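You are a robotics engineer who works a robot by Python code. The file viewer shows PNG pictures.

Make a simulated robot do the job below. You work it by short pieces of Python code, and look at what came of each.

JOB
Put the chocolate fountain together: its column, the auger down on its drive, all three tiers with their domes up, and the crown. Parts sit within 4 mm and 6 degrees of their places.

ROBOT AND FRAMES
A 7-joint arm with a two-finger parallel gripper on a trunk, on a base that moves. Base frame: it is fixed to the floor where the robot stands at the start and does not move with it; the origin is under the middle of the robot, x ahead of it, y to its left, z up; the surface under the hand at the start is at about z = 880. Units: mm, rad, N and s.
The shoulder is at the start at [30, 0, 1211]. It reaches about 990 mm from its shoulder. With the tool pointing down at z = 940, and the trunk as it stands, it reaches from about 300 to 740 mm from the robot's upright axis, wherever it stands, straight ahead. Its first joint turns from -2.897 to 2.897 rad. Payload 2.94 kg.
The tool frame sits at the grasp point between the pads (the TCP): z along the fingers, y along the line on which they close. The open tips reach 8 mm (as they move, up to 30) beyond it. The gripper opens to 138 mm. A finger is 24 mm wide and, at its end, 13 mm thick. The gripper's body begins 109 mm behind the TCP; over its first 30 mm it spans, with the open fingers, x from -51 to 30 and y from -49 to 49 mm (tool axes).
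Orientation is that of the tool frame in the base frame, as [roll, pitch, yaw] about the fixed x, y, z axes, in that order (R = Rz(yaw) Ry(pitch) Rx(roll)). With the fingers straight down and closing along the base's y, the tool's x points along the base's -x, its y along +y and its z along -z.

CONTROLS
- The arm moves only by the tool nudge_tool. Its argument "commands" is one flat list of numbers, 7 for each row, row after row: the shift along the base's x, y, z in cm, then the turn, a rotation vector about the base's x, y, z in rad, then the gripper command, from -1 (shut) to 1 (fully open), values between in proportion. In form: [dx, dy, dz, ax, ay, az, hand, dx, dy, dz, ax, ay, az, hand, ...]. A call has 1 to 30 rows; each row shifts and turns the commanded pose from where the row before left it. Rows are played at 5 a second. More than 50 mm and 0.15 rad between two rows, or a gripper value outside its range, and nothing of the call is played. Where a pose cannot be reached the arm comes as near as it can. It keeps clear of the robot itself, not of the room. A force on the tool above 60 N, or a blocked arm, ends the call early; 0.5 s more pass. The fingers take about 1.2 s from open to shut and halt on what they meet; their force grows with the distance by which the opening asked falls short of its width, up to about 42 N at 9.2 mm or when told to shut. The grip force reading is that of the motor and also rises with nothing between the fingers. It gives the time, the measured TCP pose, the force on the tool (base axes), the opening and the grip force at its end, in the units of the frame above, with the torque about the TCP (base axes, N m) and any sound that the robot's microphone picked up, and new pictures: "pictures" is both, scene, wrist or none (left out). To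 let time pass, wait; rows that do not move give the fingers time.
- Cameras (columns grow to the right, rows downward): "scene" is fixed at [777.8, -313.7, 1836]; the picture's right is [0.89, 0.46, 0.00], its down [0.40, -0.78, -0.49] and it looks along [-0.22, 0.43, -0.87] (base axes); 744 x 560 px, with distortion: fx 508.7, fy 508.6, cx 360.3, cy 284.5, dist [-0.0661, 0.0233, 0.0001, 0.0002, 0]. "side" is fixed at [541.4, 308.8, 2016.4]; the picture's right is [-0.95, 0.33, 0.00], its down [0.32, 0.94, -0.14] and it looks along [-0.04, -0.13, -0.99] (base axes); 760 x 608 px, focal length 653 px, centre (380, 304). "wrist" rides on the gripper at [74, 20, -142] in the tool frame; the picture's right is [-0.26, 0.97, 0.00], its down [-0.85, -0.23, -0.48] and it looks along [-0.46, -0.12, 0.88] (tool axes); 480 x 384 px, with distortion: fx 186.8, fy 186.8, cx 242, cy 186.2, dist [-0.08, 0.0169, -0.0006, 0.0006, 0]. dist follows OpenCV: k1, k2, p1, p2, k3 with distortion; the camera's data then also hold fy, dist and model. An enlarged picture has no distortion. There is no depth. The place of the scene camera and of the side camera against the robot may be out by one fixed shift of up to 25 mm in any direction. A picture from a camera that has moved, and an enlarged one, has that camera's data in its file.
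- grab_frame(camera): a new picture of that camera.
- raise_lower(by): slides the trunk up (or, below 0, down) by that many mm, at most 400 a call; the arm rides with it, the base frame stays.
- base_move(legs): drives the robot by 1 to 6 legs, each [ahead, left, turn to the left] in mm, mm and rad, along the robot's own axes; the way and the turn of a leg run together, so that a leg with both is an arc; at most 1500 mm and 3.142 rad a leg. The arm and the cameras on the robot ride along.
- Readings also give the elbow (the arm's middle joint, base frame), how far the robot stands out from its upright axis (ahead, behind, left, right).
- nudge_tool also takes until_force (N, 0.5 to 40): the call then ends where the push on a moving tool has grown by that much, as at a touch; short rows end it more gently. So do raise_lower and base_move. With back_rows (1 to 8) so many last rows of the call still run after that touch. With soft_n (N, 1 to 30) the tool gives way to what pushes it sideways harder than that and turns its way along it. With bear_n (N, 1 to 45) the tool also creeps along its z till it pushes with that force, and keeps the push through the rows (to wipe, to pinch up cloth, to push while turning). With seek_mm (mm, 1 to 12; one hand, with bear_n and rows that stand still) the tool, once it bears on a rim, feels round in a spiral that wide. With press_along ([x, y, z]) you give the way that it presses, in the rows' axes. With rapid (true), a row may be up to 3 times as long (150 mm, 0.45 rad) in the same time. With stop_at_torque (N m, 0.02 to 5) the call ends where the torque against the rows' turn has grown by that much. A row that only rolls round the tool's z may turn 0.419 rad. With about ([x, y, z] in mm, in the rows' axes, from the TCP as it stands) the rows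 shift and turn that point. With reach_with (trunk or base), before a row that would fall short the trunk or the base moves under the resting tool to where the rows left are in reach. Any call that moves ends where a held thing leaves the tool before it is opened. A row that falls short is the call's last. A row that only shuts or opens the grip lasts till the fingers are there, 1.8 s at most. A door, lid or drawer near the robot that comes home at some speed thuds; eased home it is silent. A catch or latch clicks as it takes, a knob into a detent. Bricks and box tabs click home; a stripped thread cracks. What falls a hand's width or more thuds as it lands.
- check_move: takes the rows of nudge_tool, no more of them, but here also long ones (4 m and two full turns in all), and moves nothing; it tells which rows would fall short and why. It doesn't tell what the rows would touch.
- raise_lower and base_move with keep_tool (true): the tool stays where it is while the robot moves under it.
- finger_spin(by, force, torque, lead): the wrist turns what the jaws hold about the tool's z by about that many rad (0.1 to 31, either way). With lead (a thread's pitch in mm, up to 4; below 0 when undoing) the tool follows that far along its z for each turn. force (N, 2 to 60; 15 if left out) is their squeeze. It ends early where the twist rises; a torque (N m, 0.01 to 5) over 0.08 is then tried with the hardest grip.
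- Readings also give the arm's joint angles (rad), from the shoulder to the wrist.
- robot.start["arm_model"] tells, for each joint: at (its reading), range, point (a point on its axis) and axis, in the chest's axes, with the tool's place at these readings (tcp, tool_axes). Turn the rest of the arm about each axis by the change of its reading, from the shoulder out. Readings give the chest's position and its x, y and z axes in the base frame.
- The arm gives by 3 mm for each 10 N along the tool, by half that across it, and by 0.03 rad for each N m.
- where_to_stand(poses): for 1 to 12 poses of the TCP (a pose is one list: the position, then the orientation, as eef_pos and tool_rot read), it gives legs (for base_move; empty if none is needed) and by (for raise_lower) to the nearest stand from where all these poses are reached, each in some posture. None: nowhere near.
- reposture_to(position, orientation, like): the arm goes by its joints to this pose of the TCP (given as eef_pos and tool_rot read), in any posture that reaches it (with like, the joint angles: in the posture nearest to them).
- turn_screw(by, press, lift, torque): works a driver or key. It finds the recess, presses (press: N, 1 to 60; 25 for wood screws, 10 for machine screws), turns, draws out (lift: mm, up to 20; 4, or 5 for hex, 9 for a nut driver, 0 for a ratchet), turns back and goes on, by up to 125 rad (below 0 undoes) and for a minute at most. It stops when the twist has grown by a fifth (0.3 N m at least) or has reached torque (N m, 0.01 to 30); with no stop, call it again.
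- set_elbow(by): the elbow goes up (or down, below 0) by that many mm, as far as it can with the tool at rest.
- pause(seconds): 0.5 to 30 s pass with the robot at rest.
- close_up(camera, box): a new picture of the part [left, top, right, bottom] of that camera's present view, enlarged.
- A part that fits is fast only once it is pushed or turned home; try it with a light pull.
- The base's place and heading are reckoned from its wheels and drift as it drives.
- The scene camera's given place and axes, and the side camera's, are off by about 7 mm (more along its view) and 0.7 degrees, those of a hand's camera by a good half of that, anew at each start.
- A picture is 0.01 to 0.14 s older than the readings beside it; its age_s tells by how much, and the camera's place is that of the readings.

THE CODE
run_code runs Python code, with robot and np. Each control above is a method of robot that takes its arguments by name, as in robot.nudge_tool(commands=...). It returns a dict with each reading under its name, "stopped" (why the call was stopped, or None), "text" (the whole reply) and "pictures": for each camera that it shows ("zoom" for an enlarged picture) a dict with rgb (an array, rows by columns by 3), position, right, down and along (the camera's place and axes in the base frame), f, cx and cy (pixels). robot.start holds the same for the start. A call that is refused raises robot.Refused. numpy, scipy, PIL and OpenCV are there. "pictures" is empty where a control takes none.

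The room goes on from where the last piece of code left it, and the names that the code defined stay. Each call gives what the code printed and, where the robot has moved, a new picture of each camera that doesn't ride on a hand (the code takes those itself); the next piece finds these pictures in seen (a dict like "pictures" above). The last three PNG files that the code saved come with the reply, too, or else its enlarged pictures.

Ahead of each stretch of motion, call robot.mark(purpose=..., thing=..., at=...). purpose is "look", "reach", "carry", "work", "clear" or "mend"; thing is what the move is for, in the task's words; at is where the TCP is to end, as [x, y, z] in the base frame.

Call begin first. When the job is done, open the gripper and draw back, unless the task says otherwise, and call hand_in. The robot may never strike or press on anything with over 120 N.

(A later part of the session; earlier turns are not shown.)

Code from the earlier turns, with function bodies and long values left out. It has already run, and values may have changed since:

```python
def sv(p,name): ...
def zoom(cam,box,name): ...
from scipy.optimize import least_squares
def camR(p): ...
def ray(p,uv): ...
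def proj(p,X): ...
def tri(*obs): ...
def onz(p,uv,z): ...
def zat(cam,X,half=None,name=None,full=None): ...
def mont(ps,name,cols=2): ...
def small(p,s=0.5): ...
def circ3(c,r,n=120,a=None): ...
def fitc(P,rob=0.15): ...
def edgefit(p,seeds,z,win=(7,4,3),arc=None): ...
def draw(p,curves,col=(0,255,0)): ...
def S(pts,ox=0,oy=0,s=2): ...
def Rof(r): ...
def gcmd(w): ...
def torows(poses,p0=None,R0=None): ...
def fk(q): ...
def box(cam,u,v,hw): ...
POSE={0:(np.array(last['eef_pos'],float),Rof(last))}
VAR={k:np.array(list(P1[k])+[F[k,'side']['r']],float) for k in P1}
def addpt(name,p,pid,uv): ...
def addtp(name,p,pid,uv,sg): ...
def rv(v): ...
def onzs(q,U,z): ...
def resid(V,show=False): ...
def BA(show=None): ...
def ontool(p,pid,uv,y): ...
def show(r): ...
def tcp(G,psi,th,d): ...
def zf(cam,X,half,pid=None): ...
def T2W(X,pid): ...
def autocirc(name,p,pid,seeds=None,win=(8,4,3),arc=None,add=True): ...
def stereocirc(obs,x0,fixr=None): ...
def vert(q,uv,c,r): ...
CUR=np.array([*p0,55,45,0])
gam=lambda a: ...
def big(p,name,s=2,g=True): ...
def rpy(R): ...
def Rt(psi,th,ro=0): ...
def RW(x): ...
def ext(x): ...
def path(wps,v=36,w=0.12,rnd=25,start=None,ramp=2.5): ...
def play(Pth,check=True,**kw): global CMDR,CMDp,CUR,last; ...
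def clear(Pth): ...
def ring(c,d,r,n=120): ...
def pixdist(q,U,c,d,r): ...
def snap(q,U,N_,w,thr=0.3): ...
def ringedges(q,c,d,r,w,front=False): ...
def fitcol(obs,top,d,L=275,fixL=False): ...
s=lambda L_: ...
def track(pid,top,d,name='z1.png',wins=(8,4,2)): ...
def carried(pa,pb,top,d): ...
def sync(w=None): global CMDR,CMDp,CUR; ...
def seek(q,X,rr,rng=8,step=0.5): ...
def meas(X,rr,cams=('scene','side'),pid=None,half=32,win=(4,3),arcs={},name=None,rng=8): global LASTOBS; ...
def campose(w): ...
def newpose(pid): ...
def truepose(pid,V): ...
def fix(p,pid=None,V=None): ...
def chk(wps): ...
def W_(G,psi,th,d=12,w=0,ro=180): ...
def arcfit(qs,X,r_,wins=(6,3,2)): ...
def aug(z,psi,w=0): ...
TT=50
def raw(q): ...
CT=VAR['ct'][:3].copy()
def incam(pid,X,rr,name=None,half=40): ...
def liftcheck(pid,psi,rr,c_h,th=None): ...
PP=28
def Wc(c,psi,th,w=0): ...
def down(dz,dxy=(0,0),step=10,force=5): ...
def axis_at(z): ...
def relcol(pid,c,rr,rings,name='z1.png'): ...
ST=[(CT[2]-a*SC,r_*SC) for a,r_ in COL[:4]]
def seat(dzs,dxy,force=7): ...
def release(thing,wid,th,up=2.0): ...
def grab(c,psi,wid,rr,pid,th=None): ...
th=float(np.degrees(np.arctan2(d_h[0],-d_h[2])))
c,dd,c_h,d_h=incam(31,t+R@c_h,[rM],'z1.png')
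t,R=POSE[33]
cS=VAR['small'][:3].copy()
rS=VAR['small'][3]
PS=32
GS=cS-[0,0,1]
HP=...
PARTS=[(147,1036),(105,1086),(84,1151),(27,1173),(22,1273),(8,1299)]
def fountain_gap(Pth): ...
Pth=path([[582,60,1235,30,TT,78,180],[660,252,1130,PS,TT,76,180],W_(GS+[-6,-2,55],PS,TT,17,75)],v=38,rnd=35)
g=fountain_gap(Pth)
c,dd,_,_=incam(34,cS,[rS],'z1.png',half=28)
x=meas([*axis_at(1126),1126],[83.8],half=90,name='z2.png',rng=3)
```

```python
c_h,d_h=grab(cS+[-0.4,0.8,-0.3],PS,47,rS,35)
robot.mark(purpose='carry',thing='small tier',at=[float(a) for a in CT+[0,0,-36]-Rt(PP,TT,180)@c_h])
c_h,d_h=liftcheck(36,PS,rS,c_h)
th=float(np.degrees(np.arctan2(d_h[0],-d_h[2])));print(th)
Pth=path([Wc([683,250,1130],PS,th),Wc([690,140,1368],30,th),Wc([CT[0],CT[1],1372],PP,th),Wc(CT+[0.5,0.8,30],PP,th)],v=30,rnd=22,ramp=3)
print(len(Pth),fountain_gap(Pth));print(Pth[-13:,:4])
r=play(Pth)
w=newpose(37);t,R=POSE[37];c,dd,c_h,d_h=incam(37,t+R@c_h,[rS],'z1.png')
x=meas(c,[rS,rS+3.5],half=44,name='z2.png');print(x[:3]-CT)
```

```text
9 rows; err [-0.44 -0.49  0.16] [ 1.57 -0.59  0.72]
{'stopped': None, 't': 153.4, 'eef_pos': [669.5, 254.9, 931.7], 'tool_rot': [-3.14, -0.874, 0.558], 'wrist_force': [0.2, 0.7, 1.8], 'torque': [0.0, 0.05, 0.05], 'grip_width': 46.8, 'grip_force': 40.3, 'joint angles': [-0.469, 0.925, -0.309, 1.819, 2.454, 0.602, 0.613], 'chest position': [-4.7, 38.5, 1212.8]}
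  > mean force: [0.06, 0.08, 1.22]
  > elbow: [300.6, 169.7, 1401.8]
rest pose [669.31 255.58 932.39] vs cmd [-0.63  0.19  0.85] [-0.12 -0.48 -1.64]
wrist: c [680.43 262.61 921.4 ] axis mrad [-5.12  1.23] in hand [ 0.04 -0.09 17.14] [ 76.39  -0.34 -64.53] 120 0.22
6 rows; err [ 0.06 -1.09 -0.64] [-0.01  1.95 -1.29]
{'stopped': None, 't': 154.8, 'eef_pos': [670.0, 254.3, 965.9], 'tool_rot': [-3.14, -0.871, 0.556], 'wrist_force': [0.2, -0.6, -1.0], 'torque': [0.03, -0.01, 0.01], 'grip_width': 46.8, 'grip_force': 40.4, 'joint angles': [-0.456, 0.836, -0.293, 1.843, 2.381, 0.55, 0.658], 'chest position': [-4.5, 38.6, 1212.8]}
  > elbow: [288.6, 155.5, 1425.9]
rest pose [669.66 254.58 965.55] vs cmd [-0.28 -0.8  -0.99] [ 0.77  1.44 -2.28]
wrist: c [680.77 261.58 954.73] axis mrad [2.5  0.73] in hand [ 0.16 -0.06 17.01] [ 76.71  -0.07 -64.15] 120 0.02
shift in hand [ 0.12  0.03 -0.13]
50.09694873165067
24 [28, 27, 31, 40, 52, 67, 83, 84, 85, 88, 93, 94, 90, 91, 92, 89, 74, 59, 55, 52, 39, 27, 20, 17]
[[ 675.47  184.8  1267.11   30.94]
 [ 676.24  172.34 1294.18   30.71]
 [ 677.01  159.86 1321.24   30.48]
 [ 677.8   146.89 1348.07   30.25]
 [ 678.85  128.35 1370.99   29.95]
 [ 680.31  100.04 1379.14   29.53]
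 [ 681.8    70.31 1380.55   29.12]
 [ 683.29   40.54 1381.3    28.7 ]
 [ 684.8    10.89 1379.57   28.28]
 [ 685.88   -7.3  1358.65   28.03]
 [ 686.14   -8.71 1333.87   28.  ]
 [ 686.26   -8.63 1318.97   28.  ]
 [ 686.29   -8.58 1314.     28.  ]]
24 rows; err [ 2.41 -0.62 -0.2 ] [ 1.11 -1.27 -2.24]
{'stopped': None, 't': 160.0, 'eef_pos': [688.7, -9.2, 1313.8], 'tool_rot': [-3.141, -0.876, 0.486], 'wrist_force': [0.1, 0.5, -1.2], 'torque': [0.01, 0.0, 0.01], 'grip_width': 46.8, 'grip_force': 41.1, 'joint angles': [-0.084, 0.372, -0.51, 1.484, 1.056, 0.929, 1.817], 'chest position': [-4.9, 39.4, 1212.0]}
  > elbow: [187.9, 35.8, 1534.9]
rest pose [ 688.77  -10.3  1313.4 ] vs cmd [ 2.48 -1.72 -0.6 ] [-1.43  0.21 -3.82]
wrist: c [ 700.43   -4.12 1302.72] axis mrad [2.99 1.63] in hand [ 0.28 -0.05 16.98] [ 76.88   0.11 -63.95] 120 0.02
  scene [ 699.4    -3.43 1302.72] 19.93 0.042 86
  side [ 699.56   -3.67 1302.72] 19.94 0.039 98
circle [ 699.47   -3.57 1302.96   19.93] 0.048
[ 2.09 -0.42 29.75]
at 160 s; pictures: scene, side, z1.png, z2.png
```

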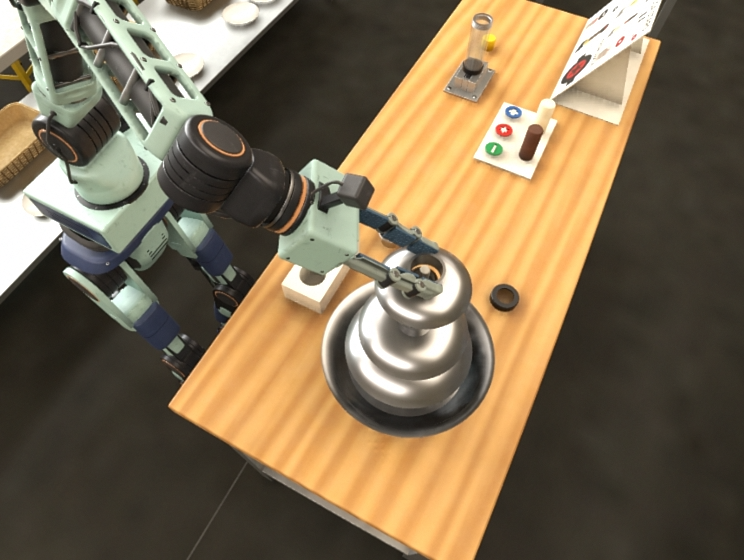

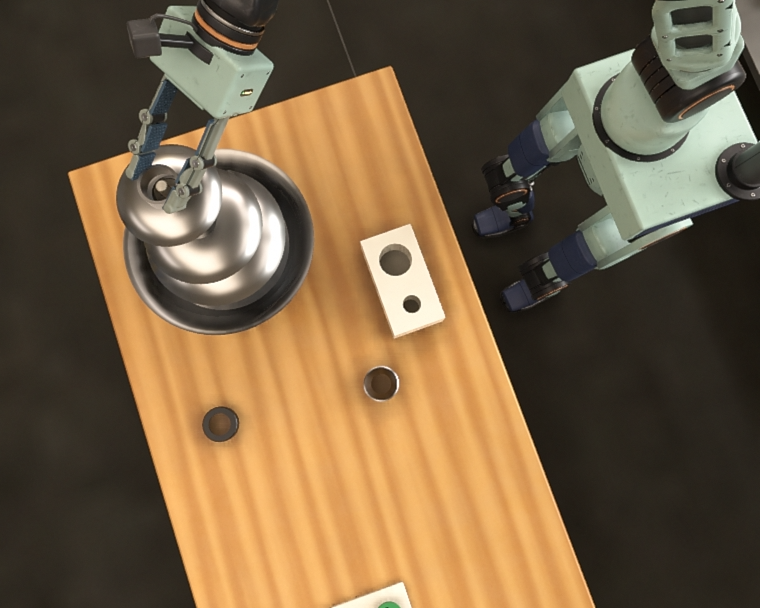

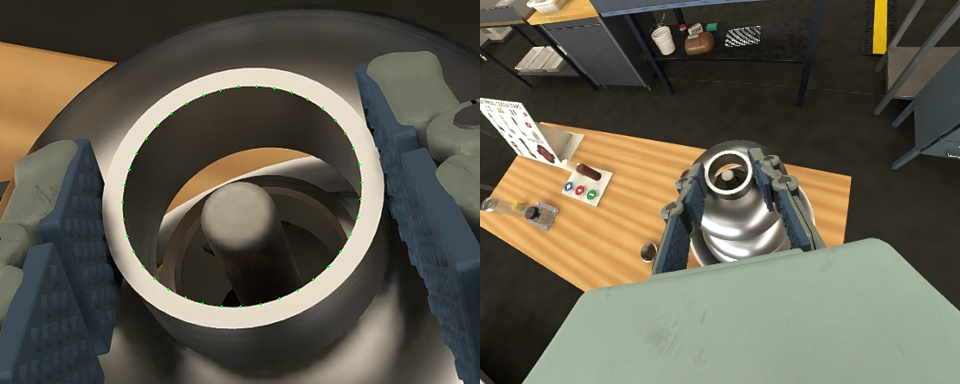

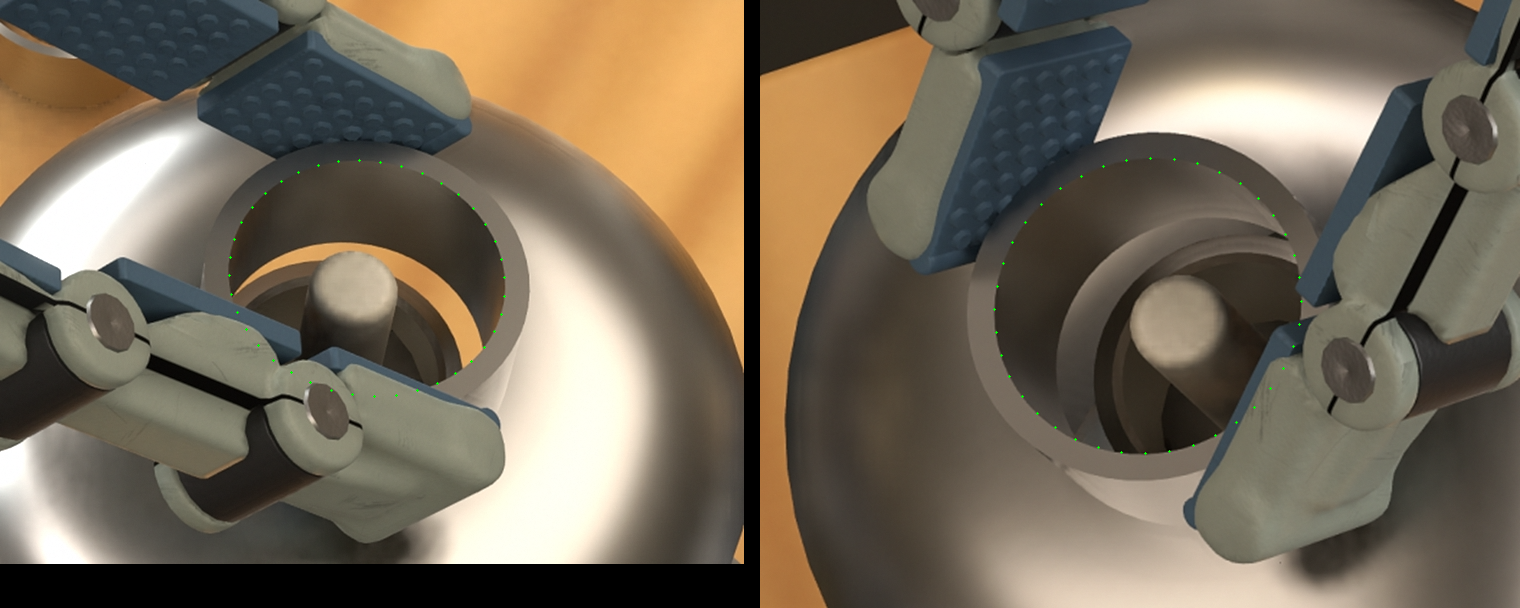

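```python
r=seat([1.5,3],np.array([-1.7,0.4]),5)
x=meas([CT[0],CT[1],x[2]-3],[rS,rS+3.5],half=44);e=CT[:2]-x[:2];print('left',e,x[2]-CT[2])
assert np.hypot(*e)<1.6
tot=x[2]-(ST[1][0]+23.3)+2.5
r=seat([1,3,5,7,10]+list(np.arange(14,tot-7,5))+[tot-6,tot-4,tot-2,tot],0.7*e,6)
w=newpose(38);t,R=POSE[38];c=t+R@c_h;print('by pose',c,c[2]-ST[1][0])
```

```text
2 rows; err [ 1.21 -0.72 -0.6 ] [ 0.06  0.44 -4.38]
{'stopped': None, 't': 160.8, 'eef_pos': [685.8, -8.9, 1310.4], 'tool_rot': [3.142, -0.874, 0.484], 'wrist_force': [-0.3, -0.9, -1.4], 'torque': [-0.02, 0.01, -0.01], 'grip_width': 46.8, 'grip_force': 41.1, 'joint angles': [-0.086, 0.365, -0.508, 1.497, 1.058, 0.922, 1.808], 'chest position': [-4.9, 39.4, 1212.0]}
  > elbow: [184.9, 34.9, 1538.0]
  scene [ 696.85   -3.09 1299.96] 19.94 0.04 86
  side [ 697.04   -3.46 1299.96] 19.95 0.036 101
circle [ 696.93   -3.31 1300.32   19.94] 0.042
left [0.44 0.15] 27.114169955142643
19 rows; err [ 0.2  -0.33  2.48] [ 1.84 -4.28 -2.15]
{'stopped': "stopped in row 19: the force on the tool changed by as much as was asked; the commanded pose now lies on the row's line, as far along as the tool got", 't': 165.5, 'eef_pos': [685.1, -8.4, 1247.3], 'tool_rot': [3.141, -0.879, 0.487], 'wrist_force': [0.5, 0.1, 1.3], 'torque': [0.02, -0.04, -0.04], 'grip_width': 46.8, 'grip_force': 40.5, 'joint angles': [-0.051, 0.403, -0.452, 1.623, 1.182, 0.827, 1.627], 'chest position': [-5.1, 39.4, 1211.9]}
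  > elbow: [194.5, 33.2, 1529.7]
  > stopped in row 19: the force on the tool changed by as much as was asked; the commanded pose now lies on the row's line, as far along as the tool got
rest pose [ 685.58   -8.5  1247.03] vs cmd [ 0.48 -0.1  -0.27] [-4.14  2.86 -0.93]
by pose [ 697.25   -2.32 1236.36] 23.015796986285977
at 165 s; pictures: scene, side, 428_zoom.png, 429_zoom.png
```

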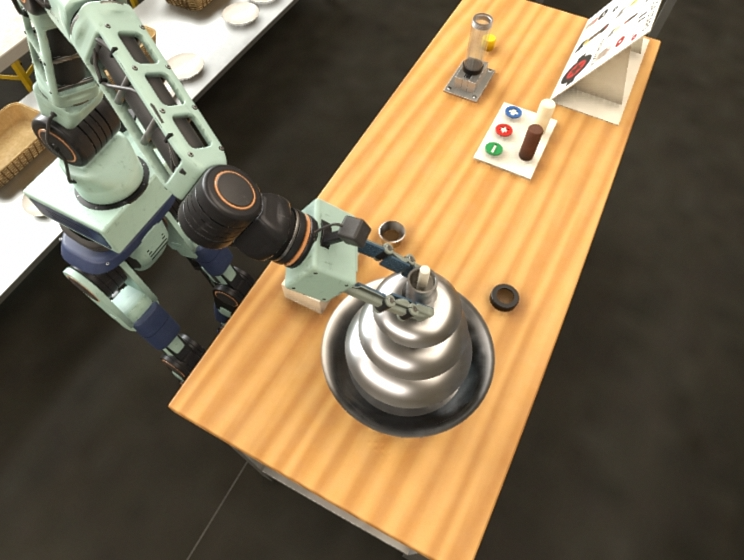

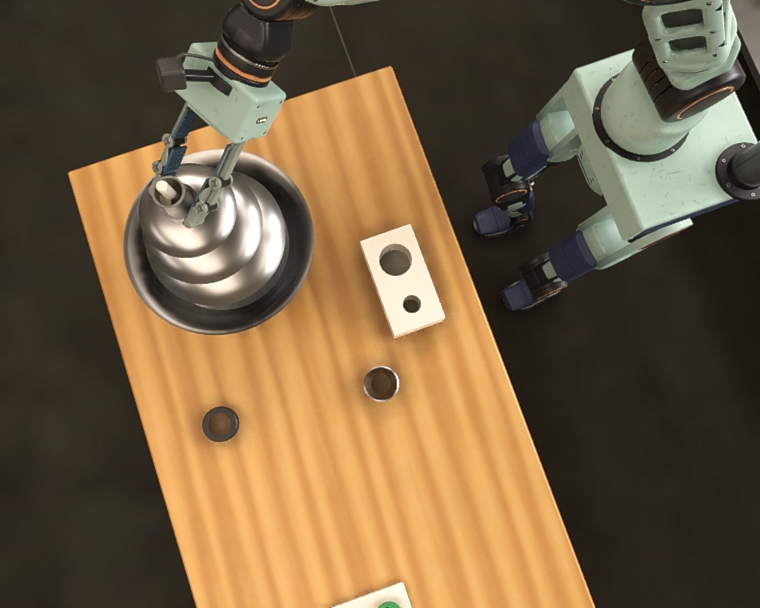

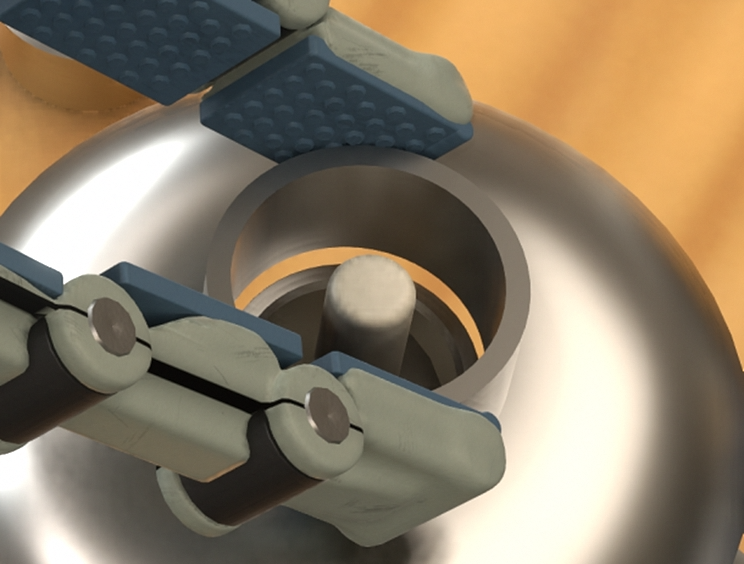

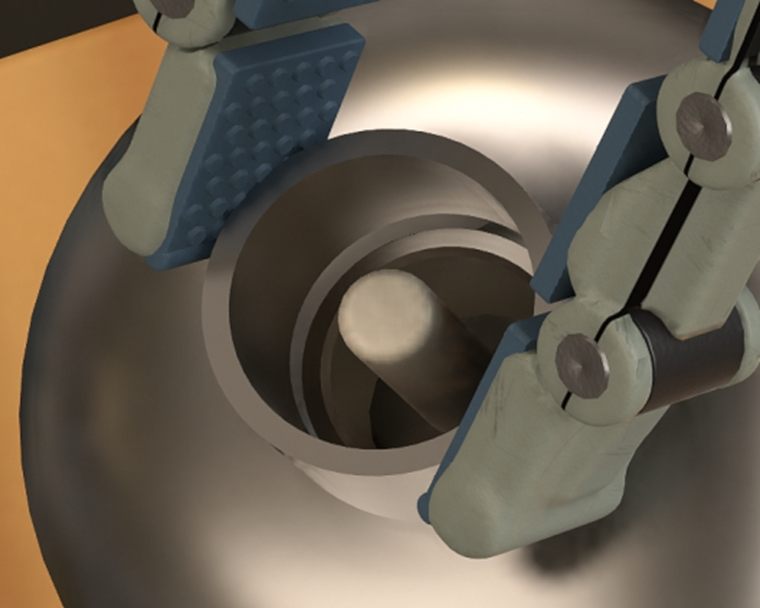

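```python
r=release('small tier',47,th,0.5)
PARTS+=[(63,1216),(24,1237)]
cC=VAR['crown'][:3].copy();rC=VAR['crown'][3];PC=45;TC=40;GC=cC-[0,0,1]
robot.mark(purpose='reach',thing='crown',at=[float(a) for a in tcp(GC,PC,TC,13)])
Pth=path([[555,55,1290,32,48,80,180],[525,255,1090,PC,TC,86,180],W_(GC+[-3,-6,52],PC,TC,13,86)],v=38,rnd=35)
g=fountain_gap(Pth);print(g);assert min(g)>15
r=play(Pth)
w=newpose(39)
c,dd,_,_=incam(39,cC,[rC],'z1.png',half=32);print(c-cC)
x=meas(CT,[19.5,17.1],half=40);print(x[:3]-CT);CT2=x[:3].copy()
x=meas([*axis_at(1197),1197],[63.0],half=75,name='z2.png',rng=3)
```

```text
8 rows; err [-0.73 -0.49  0.67] [-4.24  7.21 -5.15]
{'stopped': None, 't': 167.8, 'eef_pos': [626.8, -39.5, 1303.0], 'tool_rot': [3.141, -0.866, 0.484], 'wrist_force': [-0.1, 0.0, -0.8], 'torque': [0.01, -0.01, -0.02], 'grip_width': 76.0, 'grip_force': 0.1, 'joint angles': [-0.035, 0.236, -0.511, 1.681, 1.042, 0.927, 1.698], 'chest position': [-5.0, 39.4, 1212.0]}
  > elbow: [138.6, 27.4, 1553.1]
[38, 34, 36, 46, 46, 54, 65, 77, 91, 92, 93, 101, 104, 105, 106, 107]
16 rows; err [ 0.69 -0.94 -0.66] [-3.14  2.71 -3.66]
{'stopped': None, 't': 171.4, 'eef_pos': [527.3, 271.9, 972.7], 'tool_rot': [-3.142, -0.694, 0.782], 'wrist_force': [-0.4, -0.5, -0.3], 'torque': [0.0, -0.03, -0.03], 'grip_width': 85.1, 'grip_force': 0.1, 'joint angles': [-0.438, 0.597, -0.175, 2.162, 2.147, 0.463, 0.618], 'chest position': [-5.0, 39.4, 1212.5]}
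  > elbow: [237.2, 133.5, 1490.2]
rest pose [526.67 272.15 972.07] vs cmd [ 0.06 -0.69 -1.29] [-5.01  2.66 -3.14]
wrist: c [535.19 284.77 911.27] axis mrad [-1.78  4.58] in hand [-27.33  -3.04  56.32] [ 64.01  -0.28 -76.83] 120 0.22
[-0.33  0.02 -1.13]
  scene [ 697.31   -3.15 1273.21] 19.49 0.04 92
  side [ 697.34   -3.19 1273.21] 19.49 0.033 113
circle [ 697.33   -3.17 1273.26   19.49] 0.037
[-0.05 -0.02  0.05]
  scene [ 696.77   -2.65 1197.  ] 62.92 0.083 104
  side [ 696.98   -3.06 1197.  ] 62.95 0.053 104
circle [ 696.86   -2.88 1197.5    62.89] 0.076
at 171 s; pictures: scene, side, z1.png, z2.png
```

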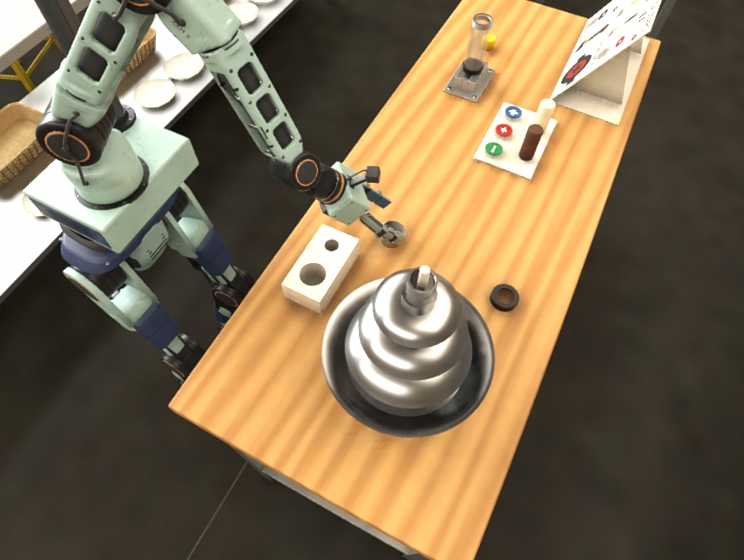

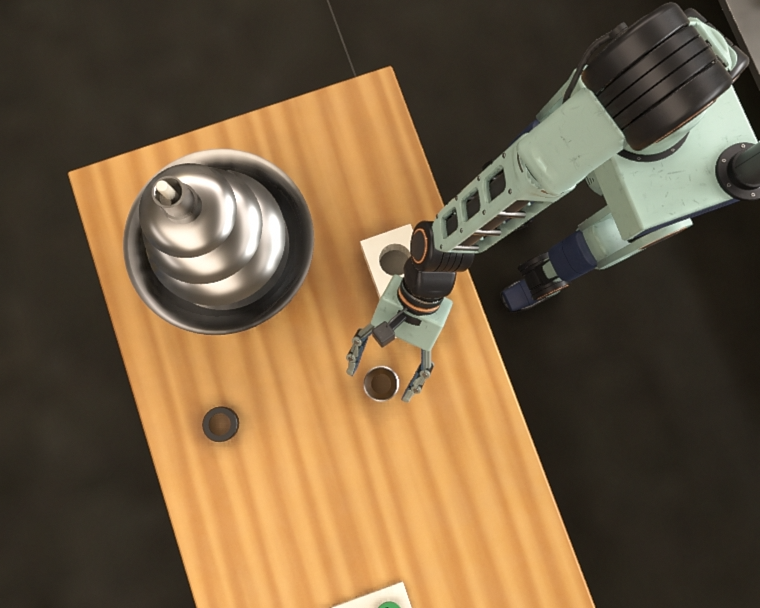

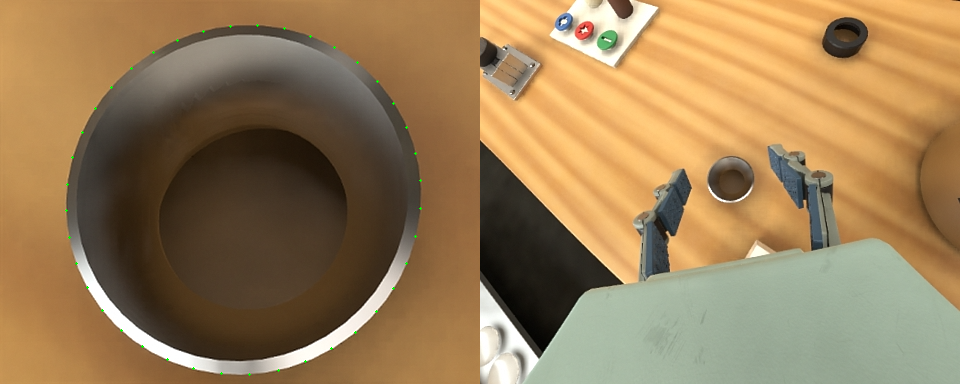

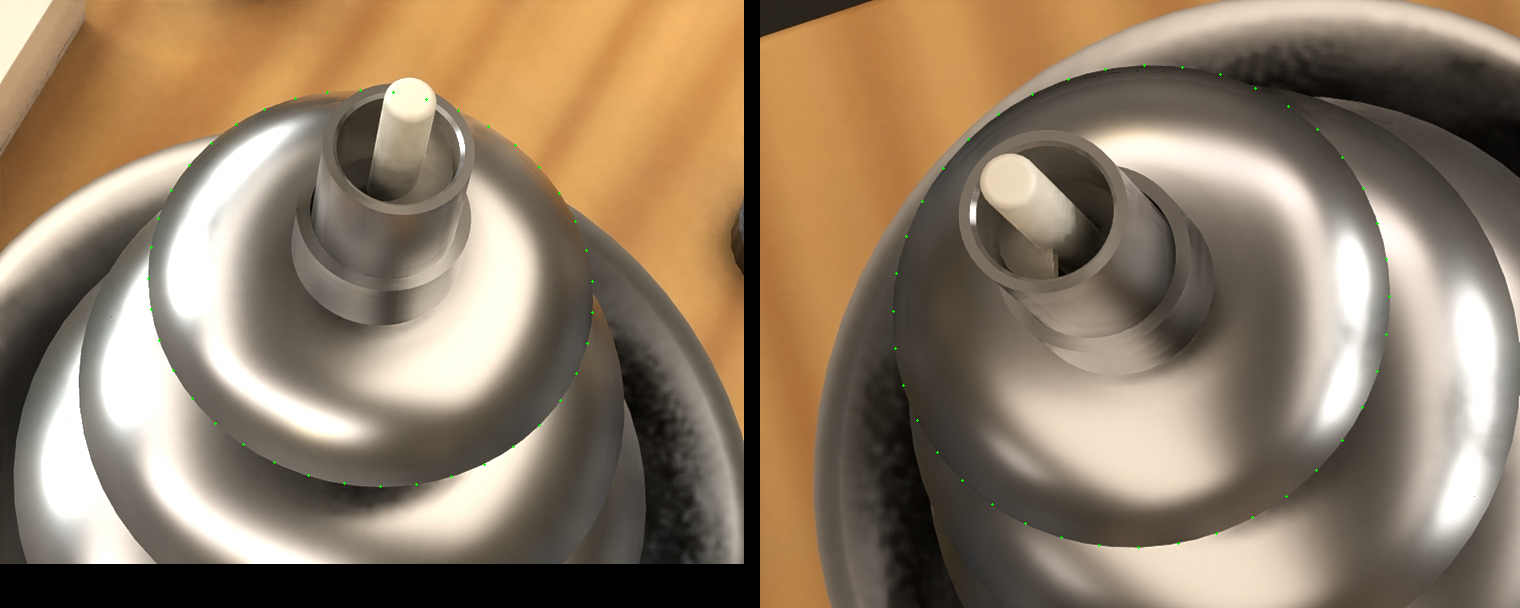

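```python
T=tcp(GC+[0,0.5,0.7],PC,TC,13);WG=53
Pth=path([[*(T+[0,0,28]),PC,TC,86,180],[*T,PC,TC,78,180]],v=18,rnd=10)
Pth=np.r_[Pth,[[*T,PC,TC,66,180],[*T,PC,TC,WG,180],[*T,PC,TC,WG,180]]]
r=play(Pth);assert r['stopped'] is None and abs(r['grip_width']-58.5)<3 and r['grip_force']>12
newpose(40);c,dd,c_h,d_h=incam(40,cC,[rC],half=44)
robot.mark(purpose='carry',thing='crown',at=[float(a) for a in CT+[0,0,19]-Rt(PP,TC,180)@c_h])
r=play(path([[*(T+[0,0,30]),PC,TC,WG,180]],v=12))
newpose(41);t,R=POSE[41];c,dd,c_h,d_h=incam(41,t+R@c_h,[rC],'z1.png',half=44)
```

```text
9 rows; err [-0.81 -1.34 -0.26] [-2.21  5.04 -2.74]
{'stopped': None, 't': 174.7, 'eef_pos': [528.8, 278.0, 921.8], 'tool_rot': [-3.139, -0.693, 0.781], 'wrist_force': [0.1, -0.9, 0.9], 'torque': [0.04, -0.02, 0.01], 'grip_width': 57.7, 'grip_force': 15.8, 'joint angles': [-0.487, 0.747, -0.213, 2.124, 2.306, 0.553, 0.492], 'chest position': [-5.1, 39.4, 1212.5]}
  > mean force: [0.1, 0.06, 0.22]
  > elbow: [267.8, 157.4, 1451.6]
rest pose [529.59 278.24 920.97] vs cmd [-0.02 -1.11 -1.09] [-2.61  2.28 -2.18]
wrist: c [536.07 284.83 911.1 ] axis mrad [-5.66  3.23] in hand [ 0.78 -0.11 13.5 ] [ 63.88  -0.6  -76.94] 108 0.23
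5 rows; err [-0.31  1.36 -0.76] [-2.21  5.04 -2.74]
{'stopped': None, 't': 176.1, 'eef_pos': [529.3, 280.7, 951.3], 'tool_rot': [-3.139, -0.693, 0.781], 'wrist_force': [1.2, 0.2, -0.7], 'torque': [0.01, -0.02, 0.03], 'grip_width': 57.7, 'grip_force': 16.5, 'joint angles': [-0.461, 0.661, -0.187, 2.138, 2.218, 0.49, 0.567], 'chest position': [-5.1, 39.4, 1212.5]}
  > elbow: [250.6, 141.2, 1478.2]
rest pose [529.95 279.45 952.27] vs cmd [0.34 0.11 0.21] [-2.36  3.08 -4.35]
wrist: c [536.43 286.05 942.3 ] axis mrad [-5.25  1.07] in hand [ 0.73 -0.12 13.57] [ 63.75  -0.5  -77.04] 108 0.24
at 176 s; pictures: scene, side, z1.png
```

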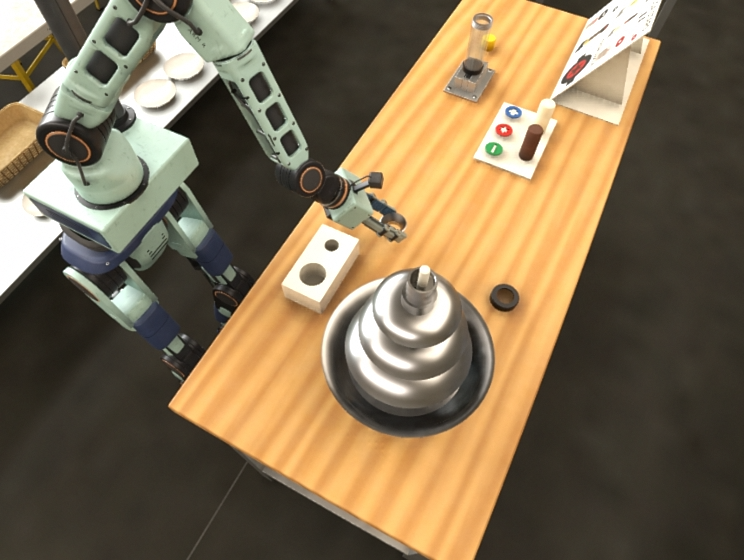

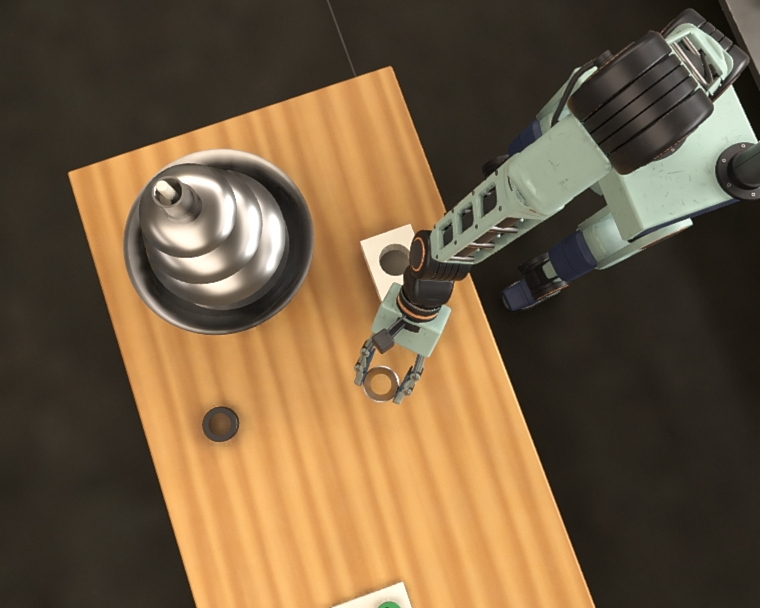

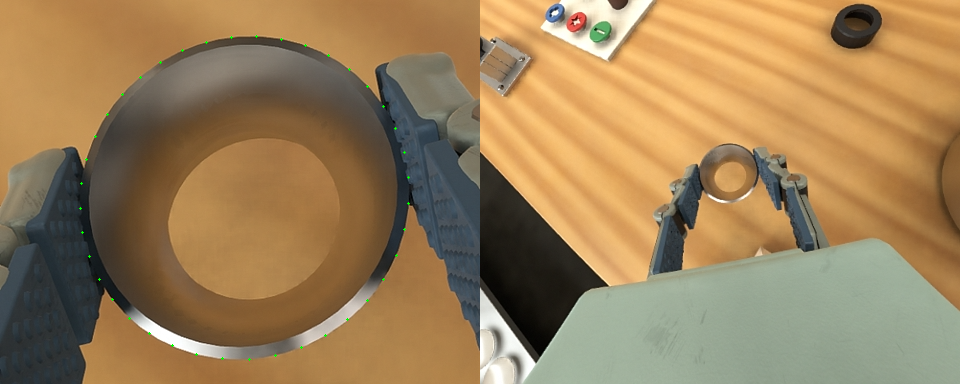

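```python
th=39.8
Pth=path([Wc([560,230,1180],41,th,WG),Wc([630,110,1355],34,th,WG),Wc([CT[0],CT[1],1362],PP,th,WG),Wc(CT+[0,0.6,39.5],PP,th,WG)],v=28,rnd=20,ramp=3)
print(len(Pth),fountain_gap(Pth));print(Pth[-8:,:4])
r=play(Pth)
w=newpose(42);t,R=POSE[42];c,dd,c_h,d_h=incam(42,t+R@c_h,[rC],'z1.png',half=44)
x=meas(c,[rC],half=50,name='z2.png',rng=4);print(x[:3]-CT)
```

```text
26 [109, 106, 102, 97, 94, 92, 92, 98, 110, 122, 116, 107, 101, 87, 79, 80, 79, 73, 56, 40, 38, 39, 37, 28, 26, 22]
[[ 630.72   90.78 1363.89   33.26]
 [ 644.6    67.44 1367.2    32.01]
 [ 658.58   43.94 1368.74   30.75]
 [ 672.58   20.43 1369.76   29.5 ]
 [ 685.7    -1.5  1362.48   28.32]
 [ 688.98   -6.74 1340.92   28.03]
 [ 689.23   -7.   1327.24   28.  ]
 [ 689.27   -7.   1322.67   28.  ]]
26 rows; err [-0.67  0.4   0.53] [-5.98  2.07 -0.26]
{'stopped': None, 't': 181.8, 'eef_pos': [688.6, -6.6, 1323.2], 'tool_rot': [3.136, -0.69, 0.492], 'wrist_force': [-0.2, -0.2, -0.3], 'torque': [0.01, -0.01, -0.01], 'grip_width': 57.7, 'grip_force': 16.7, 'joint angles': [-0.094, 0.44, -0.506, 1.255, 0.791, 1.087, 2.098], 'chest position': [-5.0, 39.5, 1212.1]}
  > elbow: [206.7, 39.5, 1526.6]
rest pose [ 688.26   -5.26 1322.73] vs cmd [-1.01  1.74  0.06] [-8.28  3.26  1.53]
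wrist: c [ 696.4    -0.84 1312.71] axis mrad [-3.59 11.84] in hand [ 0.79 -0.12 13.62] [ 63.67  -0.64 -77.11] 109 0.24
  scene [ 696.35   -1.29 1312.71] 29.55 0.058 74
  side [ 696.71   -2.04 1312.71] 29.57 0.062 81
circle [ 696.51   -1.73 1313.43   29.52] 0.071
[-0.87  1.42 40.22]
at 182 s; pictures: scene, side, z1.png, z2.png
```

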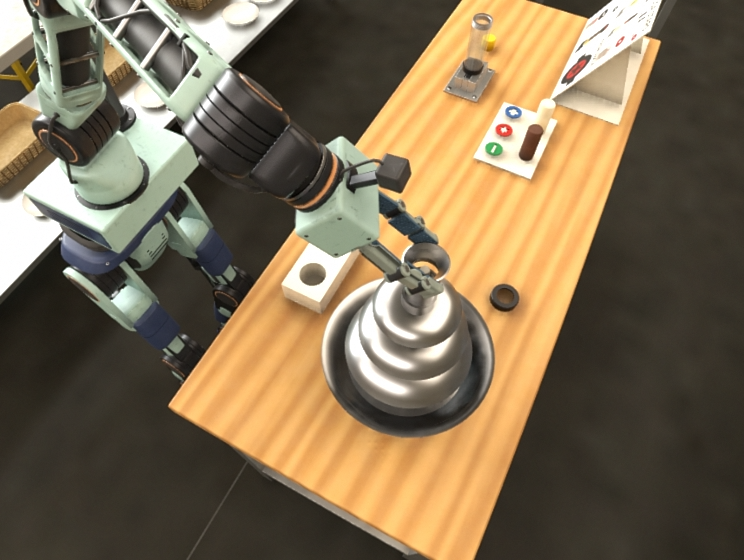

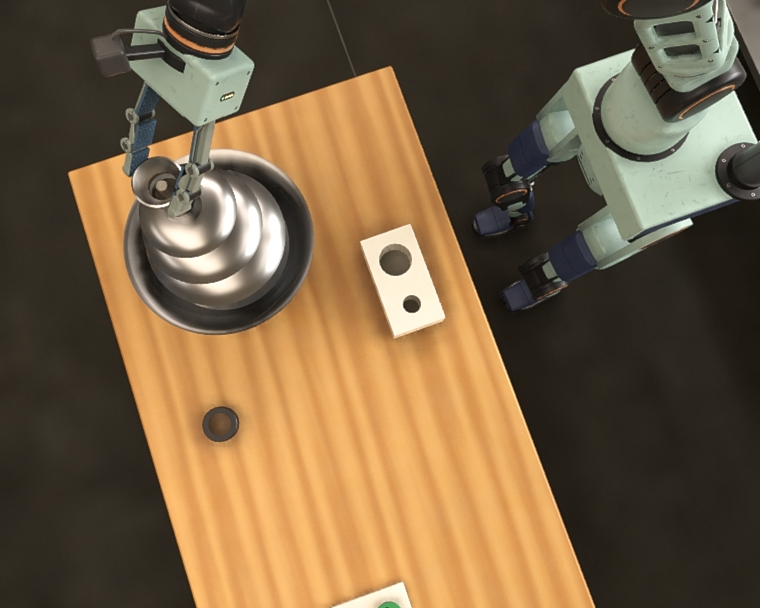

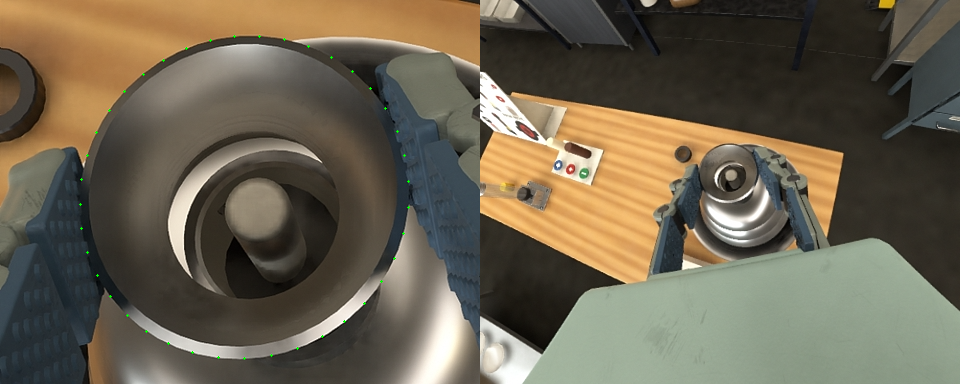

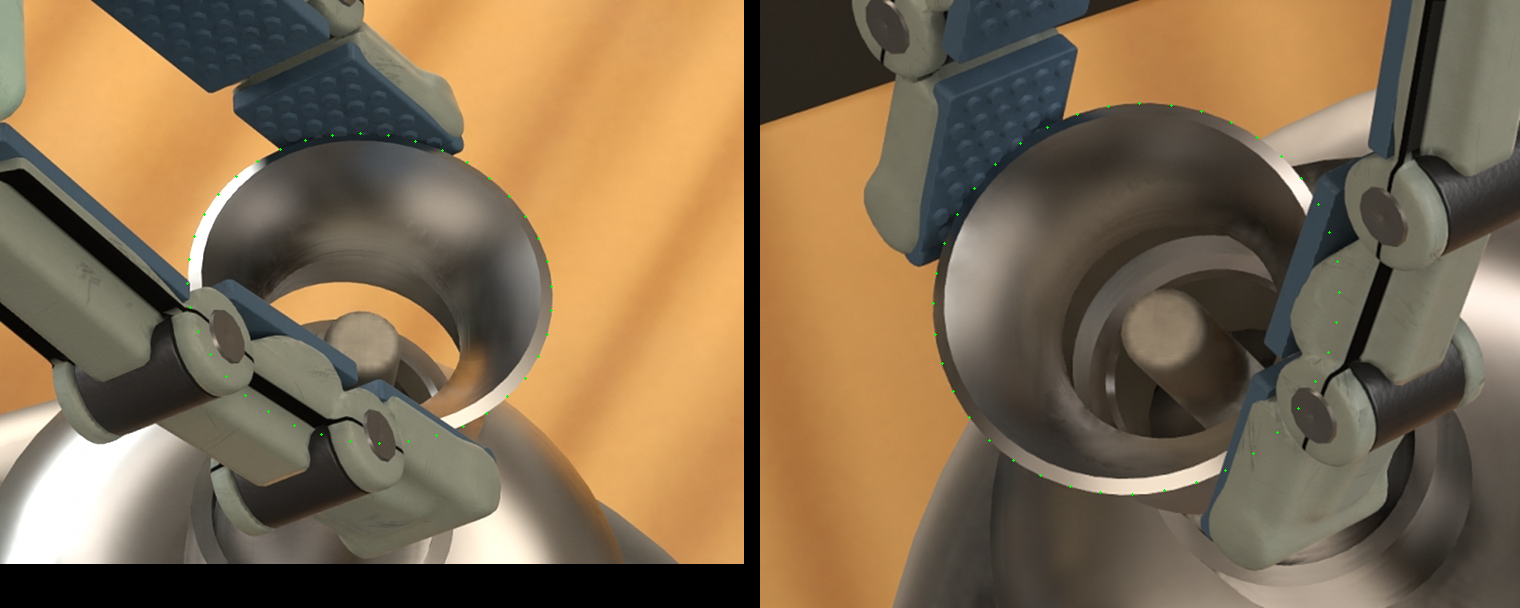

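```python
r=seat([2,4],np.array([0.65,-0.95]),4)
x=meas([CT[0],CT[1],x[2]-4],[rC],half=50,rng=3);e=CT[:2]-x[:2]+[-0.05,0.25];print('left',e,x[2]-CT[2])
assert np.hypot(*e)<1.4
tot=x[2]-(CT[2]+17.7)+2
r=seat(list(np.arange(1,tot,2))+[tot],0.7*e,3.5)
w=newpose(43);t,R=POSE[43];c,dd,c2,d2=incam(43,t+R@c_h,[rC],'z1.png',half=44)
x=meas(c,[rC],half=50,name='z2.png',rng=4);print(x[:3]-CT)
```

```text
2 rows; err [-0.52  1.05  0.83] [-4.63  2.79  1.01]
{'stopped': None, 't': 182.5, 'eef_pos': [689.4, -6.9, 1319.5], 'tool_rot': [3.138, -0.69, 0.492], 'wrist_force': [-0.2, 0.7, -0.6], 'torque': [0.0, 0.02, 0.0], 'grip_width': 57.7, 'grip_force': 16.3, 'joint angles': [-0.093, 0.443, -0.504, 1.262, 0.794, 1.08, 2.089], 'chest position': [-5.0, 39.4, 1212.1]}
  > elbow: [206.2, 40.8, 1524.3]
  scene [ 697.04   -2.6  1309.43] 29.5 0.054 79
  side [ 697.17   -2.67 1309.43] 29.54 0.055 82
circle [ 697.11   -2.64 1309.52   29.52] 0.073
left [ 0.22 -0.26] 36.31192443214377
11 rows; err [-0.47  0.63  2.24] [-4.63  2.79  1.01]
{'stopped': "stopped in row 11: the force on the tool changed by as much as was asked; the commanded pose now lies on the row's line, as far along as the tool got", 't': 185.4, 'eef_pos': [689.6, -7.5, 1300.3], 'tool_rot': [3.138, -0.69, 0.492], 'wrist_force': [-0.2, 0.5, -0.1], 'torque': [0.03, 0.01, -0.01], 'grip_width': 57.7, 'grip_force': 16.6, 'joint angles': [-0.089, 0.445, -0.494, 1.309, 0.81, 1.04, 2.054], 'chest position': [-5.1, 39.4, 1212.0]}
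  > elbow: [210.6, 37.2, 1524.7]
  > stopped in row 11: the force on the tool changed by as much as was asked; the commanded pose now lies on the row's line, as far along as the tool got
rest pose [ 689.5    -7.73 1300.69] vs cmd [-0.1  -0.23  0.39] [-2.35 -0.3  -3.34]
wrist: c [ 697.67   -3.34 1290.75] axis mrad [-4.25  8.28] in hand [ 0.84 -0.12 13.57] [ 63.6   -0.43 -77.17] 106 0.22
  scene [ 697.19   -3.28 1290.75] 29.51 0.062 72
  side [ 697.46   -3.86 1290.75] 29.54 0.05 83
circle [ 697.3    -3.63 1291.3    29.52] 0.063
[-0.07 -0.48 18.09]
at 185 s; pictures: scene, side, z1.png, z2.png
```

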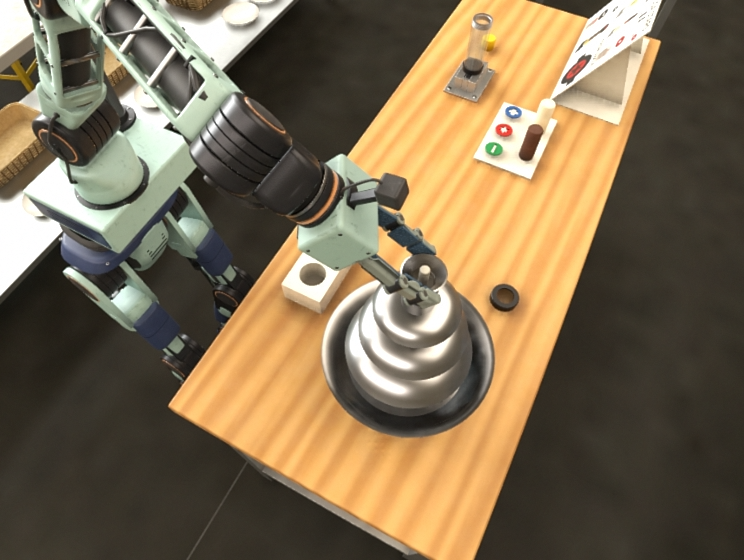

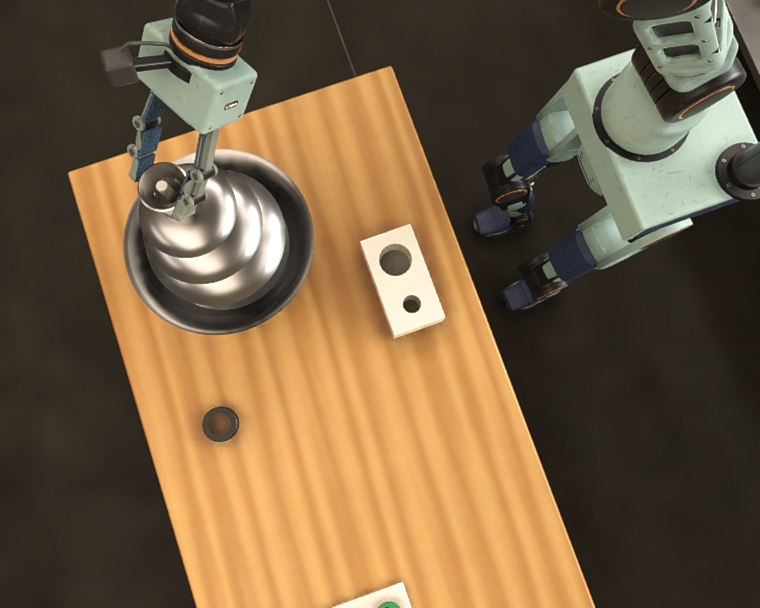

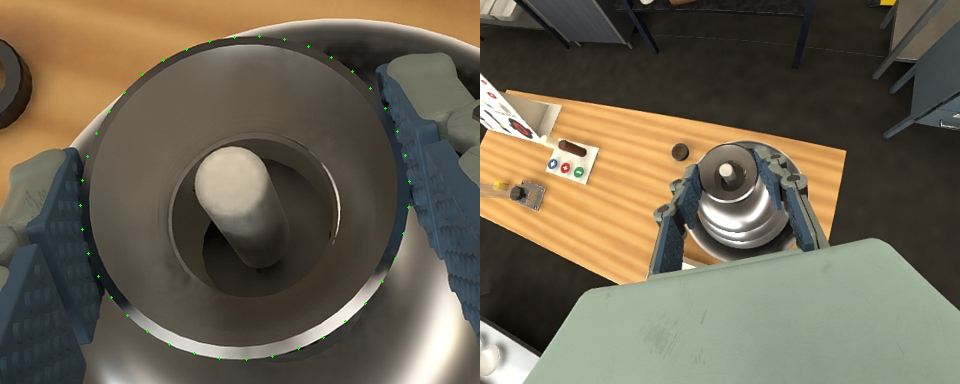

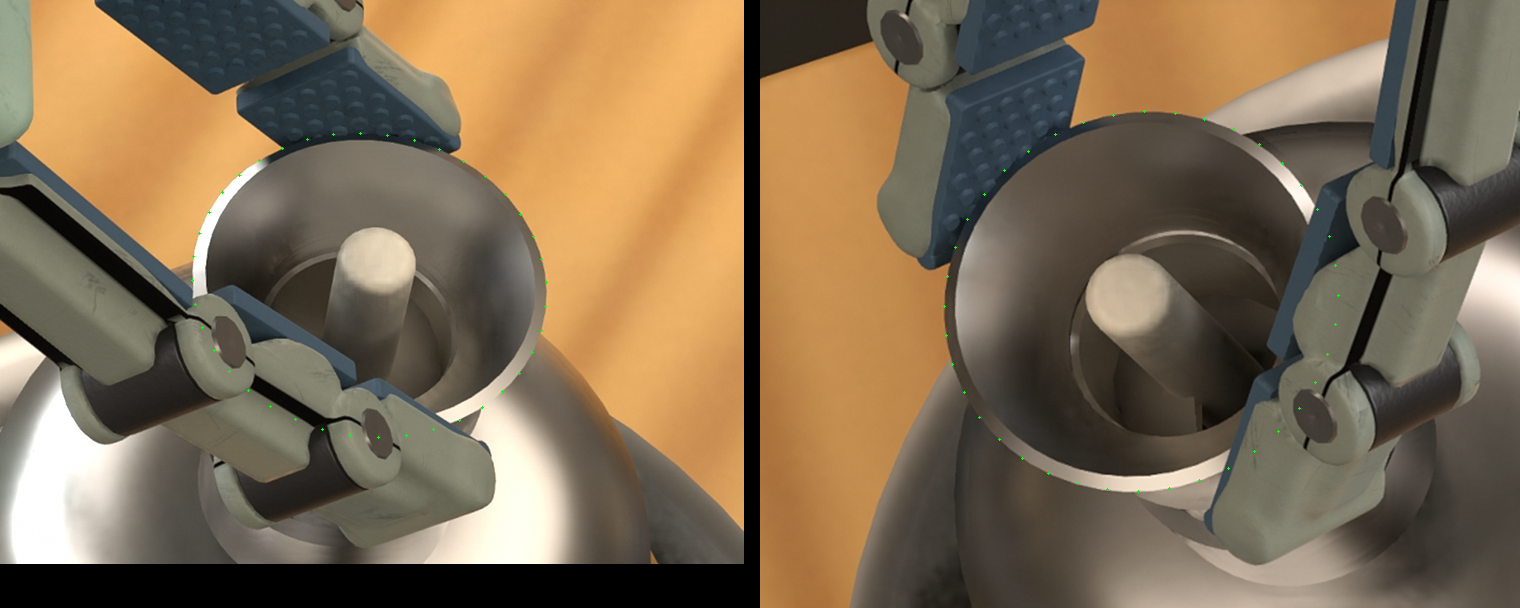

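```python
p0=CUR[:3].copy();z=Rt(PP,th)[:,2];end=p0-70*z+[-95,-20,10]
robot.mark(purpose='clear',thing='crown',at=[float(a) for a in end])
Pa=np.array([[*p0,PP,th,70,180],[*p0,PP,th,86,180],[*p0,PP,th,90,180],[*(p0-2*z),PP,th,92,180]])
Pb=path([[*(p0-70*z),PP,th,100,180],[*end,PP,th,110,180]],v=30,start=Pa[-1],rnd=20)
r=play(np.r_[Pa,Pb])
w=newpose(44)
x=meas(CT+[0,0,18],[rC],half=50,rng=3);print('crown',x[:3]-CT);Q=[q for q,_ in LASTOBS]
def tilt(obs,x):
    def f(v):
        d_=np.array([v[3],v[4],1.]);d_/=np.linalg.norm(d_);return np.concatenate([pixdist(q,U,v[:3],d_,v[5]) for q,U in obs])
    o=least_squares(f,[*x[:3],0,0,x[3]],loss='cauchy',x_scale=[1,1,1,.01,.01,1]);print('   off axis',o.x[:2]-axis_at(o.x[2]),'z',o.x[2].round(1),'tilt deg',np.degrees(np.hypot(*o.x[3:5])).round(2))
tilt(LASTOBS,x)
for zz,rr,hf in ((1197.5,62.9,75),(1126.6,83.85,90),(1055.2,104.95,90)):
    x=meas([*axis_at(zz),zz],[rr],half=hf,rng=1);tilt(LASTOBS,x)
mont([draw(q,[circ3(CT+[0,0,23.4],6.45,20)]) for q in Q],'z1.png')
fz=zf('wrist',[CT[0],CT[1],1170],95,44)
big(dict(rgb=draw(fix(fz,44),[circ3([*axis_at(z_+23.3),z_+23.3],r_+1.5,30) for z_,r_ in ST[1:]])),'z2.png',2.5,False)
```

```text
12 rows; err [-0.14 -1.16  0.12] [ 2.61  0.97 -1.39]
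{'stopped': None, 't': 188.5, 'eef_pos': [554.9, -49.7, 1364.2], 'tool_rot': [-3.138, -0.695, 0.485], 'wrist_force': [0.2, -0.6, -0.5], 'torque': [0.05, 0.01, -0.01], 'grip_width': 107.9, 'grip_force': 0.1, 'joint angles': [-0.079, 0.082, -0.546, 1.585, 0.661, 1.124, 2.018], 'chest position': [-5.0, 39.5, 1212.1]}
  > elbow: [86.5, 23.9, 1566.1]
rest pose [ 552.84  -49.99 1365.39] vs cmd [-2.19 -1.45  1.31] [ 1.58  1.53 -1.92]
  scene [ 697.22   -3.54 1291.21] 29.48 0.051 116
  side [ 697.28   -3.62 1291.21] 29.48 0.039 116
circle [ 697.24   -3.59 1291.3    29.48] 0.047
crown [-0.13 -0.43 18.09]
   off axis [-0.15 -0.39] z 1291.3 tilt deg 0.1
  scene [ 696.81   -2.87 1197.5 ] 62.87 0.074 92
  side [ 696.9    -2.89 1197.5 ] 62.91 0.075 80
circle [ 696.84   -2.86 1197.54   62.89] 0.082
   off axis [-0.44  0.13] z 1197.6 tilt deg 0.12
  scene [ 697.39   -2.58 1126.6 ] 83.86 0.081 74
  side [ 697.54   -2.56 1126.6 ] 83.86 0.08 75
circle [ 697.47   -2.56 1126.6    83.86] 0.098
   off axis [0.28 0.3 ] z 1126.6 tilt deg 0.06
  scene [ 696.58   -3.25 1055.2 ] 104.92 0.1 77
  side [ 696.68   -3.23 1055.2 ] 104.95 0.089 77
circle [ 696.63   -3.22 1055.22  104.93] 0.104
   off axis [-0.47 -0.52] z 1055.2 tilt deg 0.05
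at 188 s; pictures: scene, side, z1.png, z2.png
```

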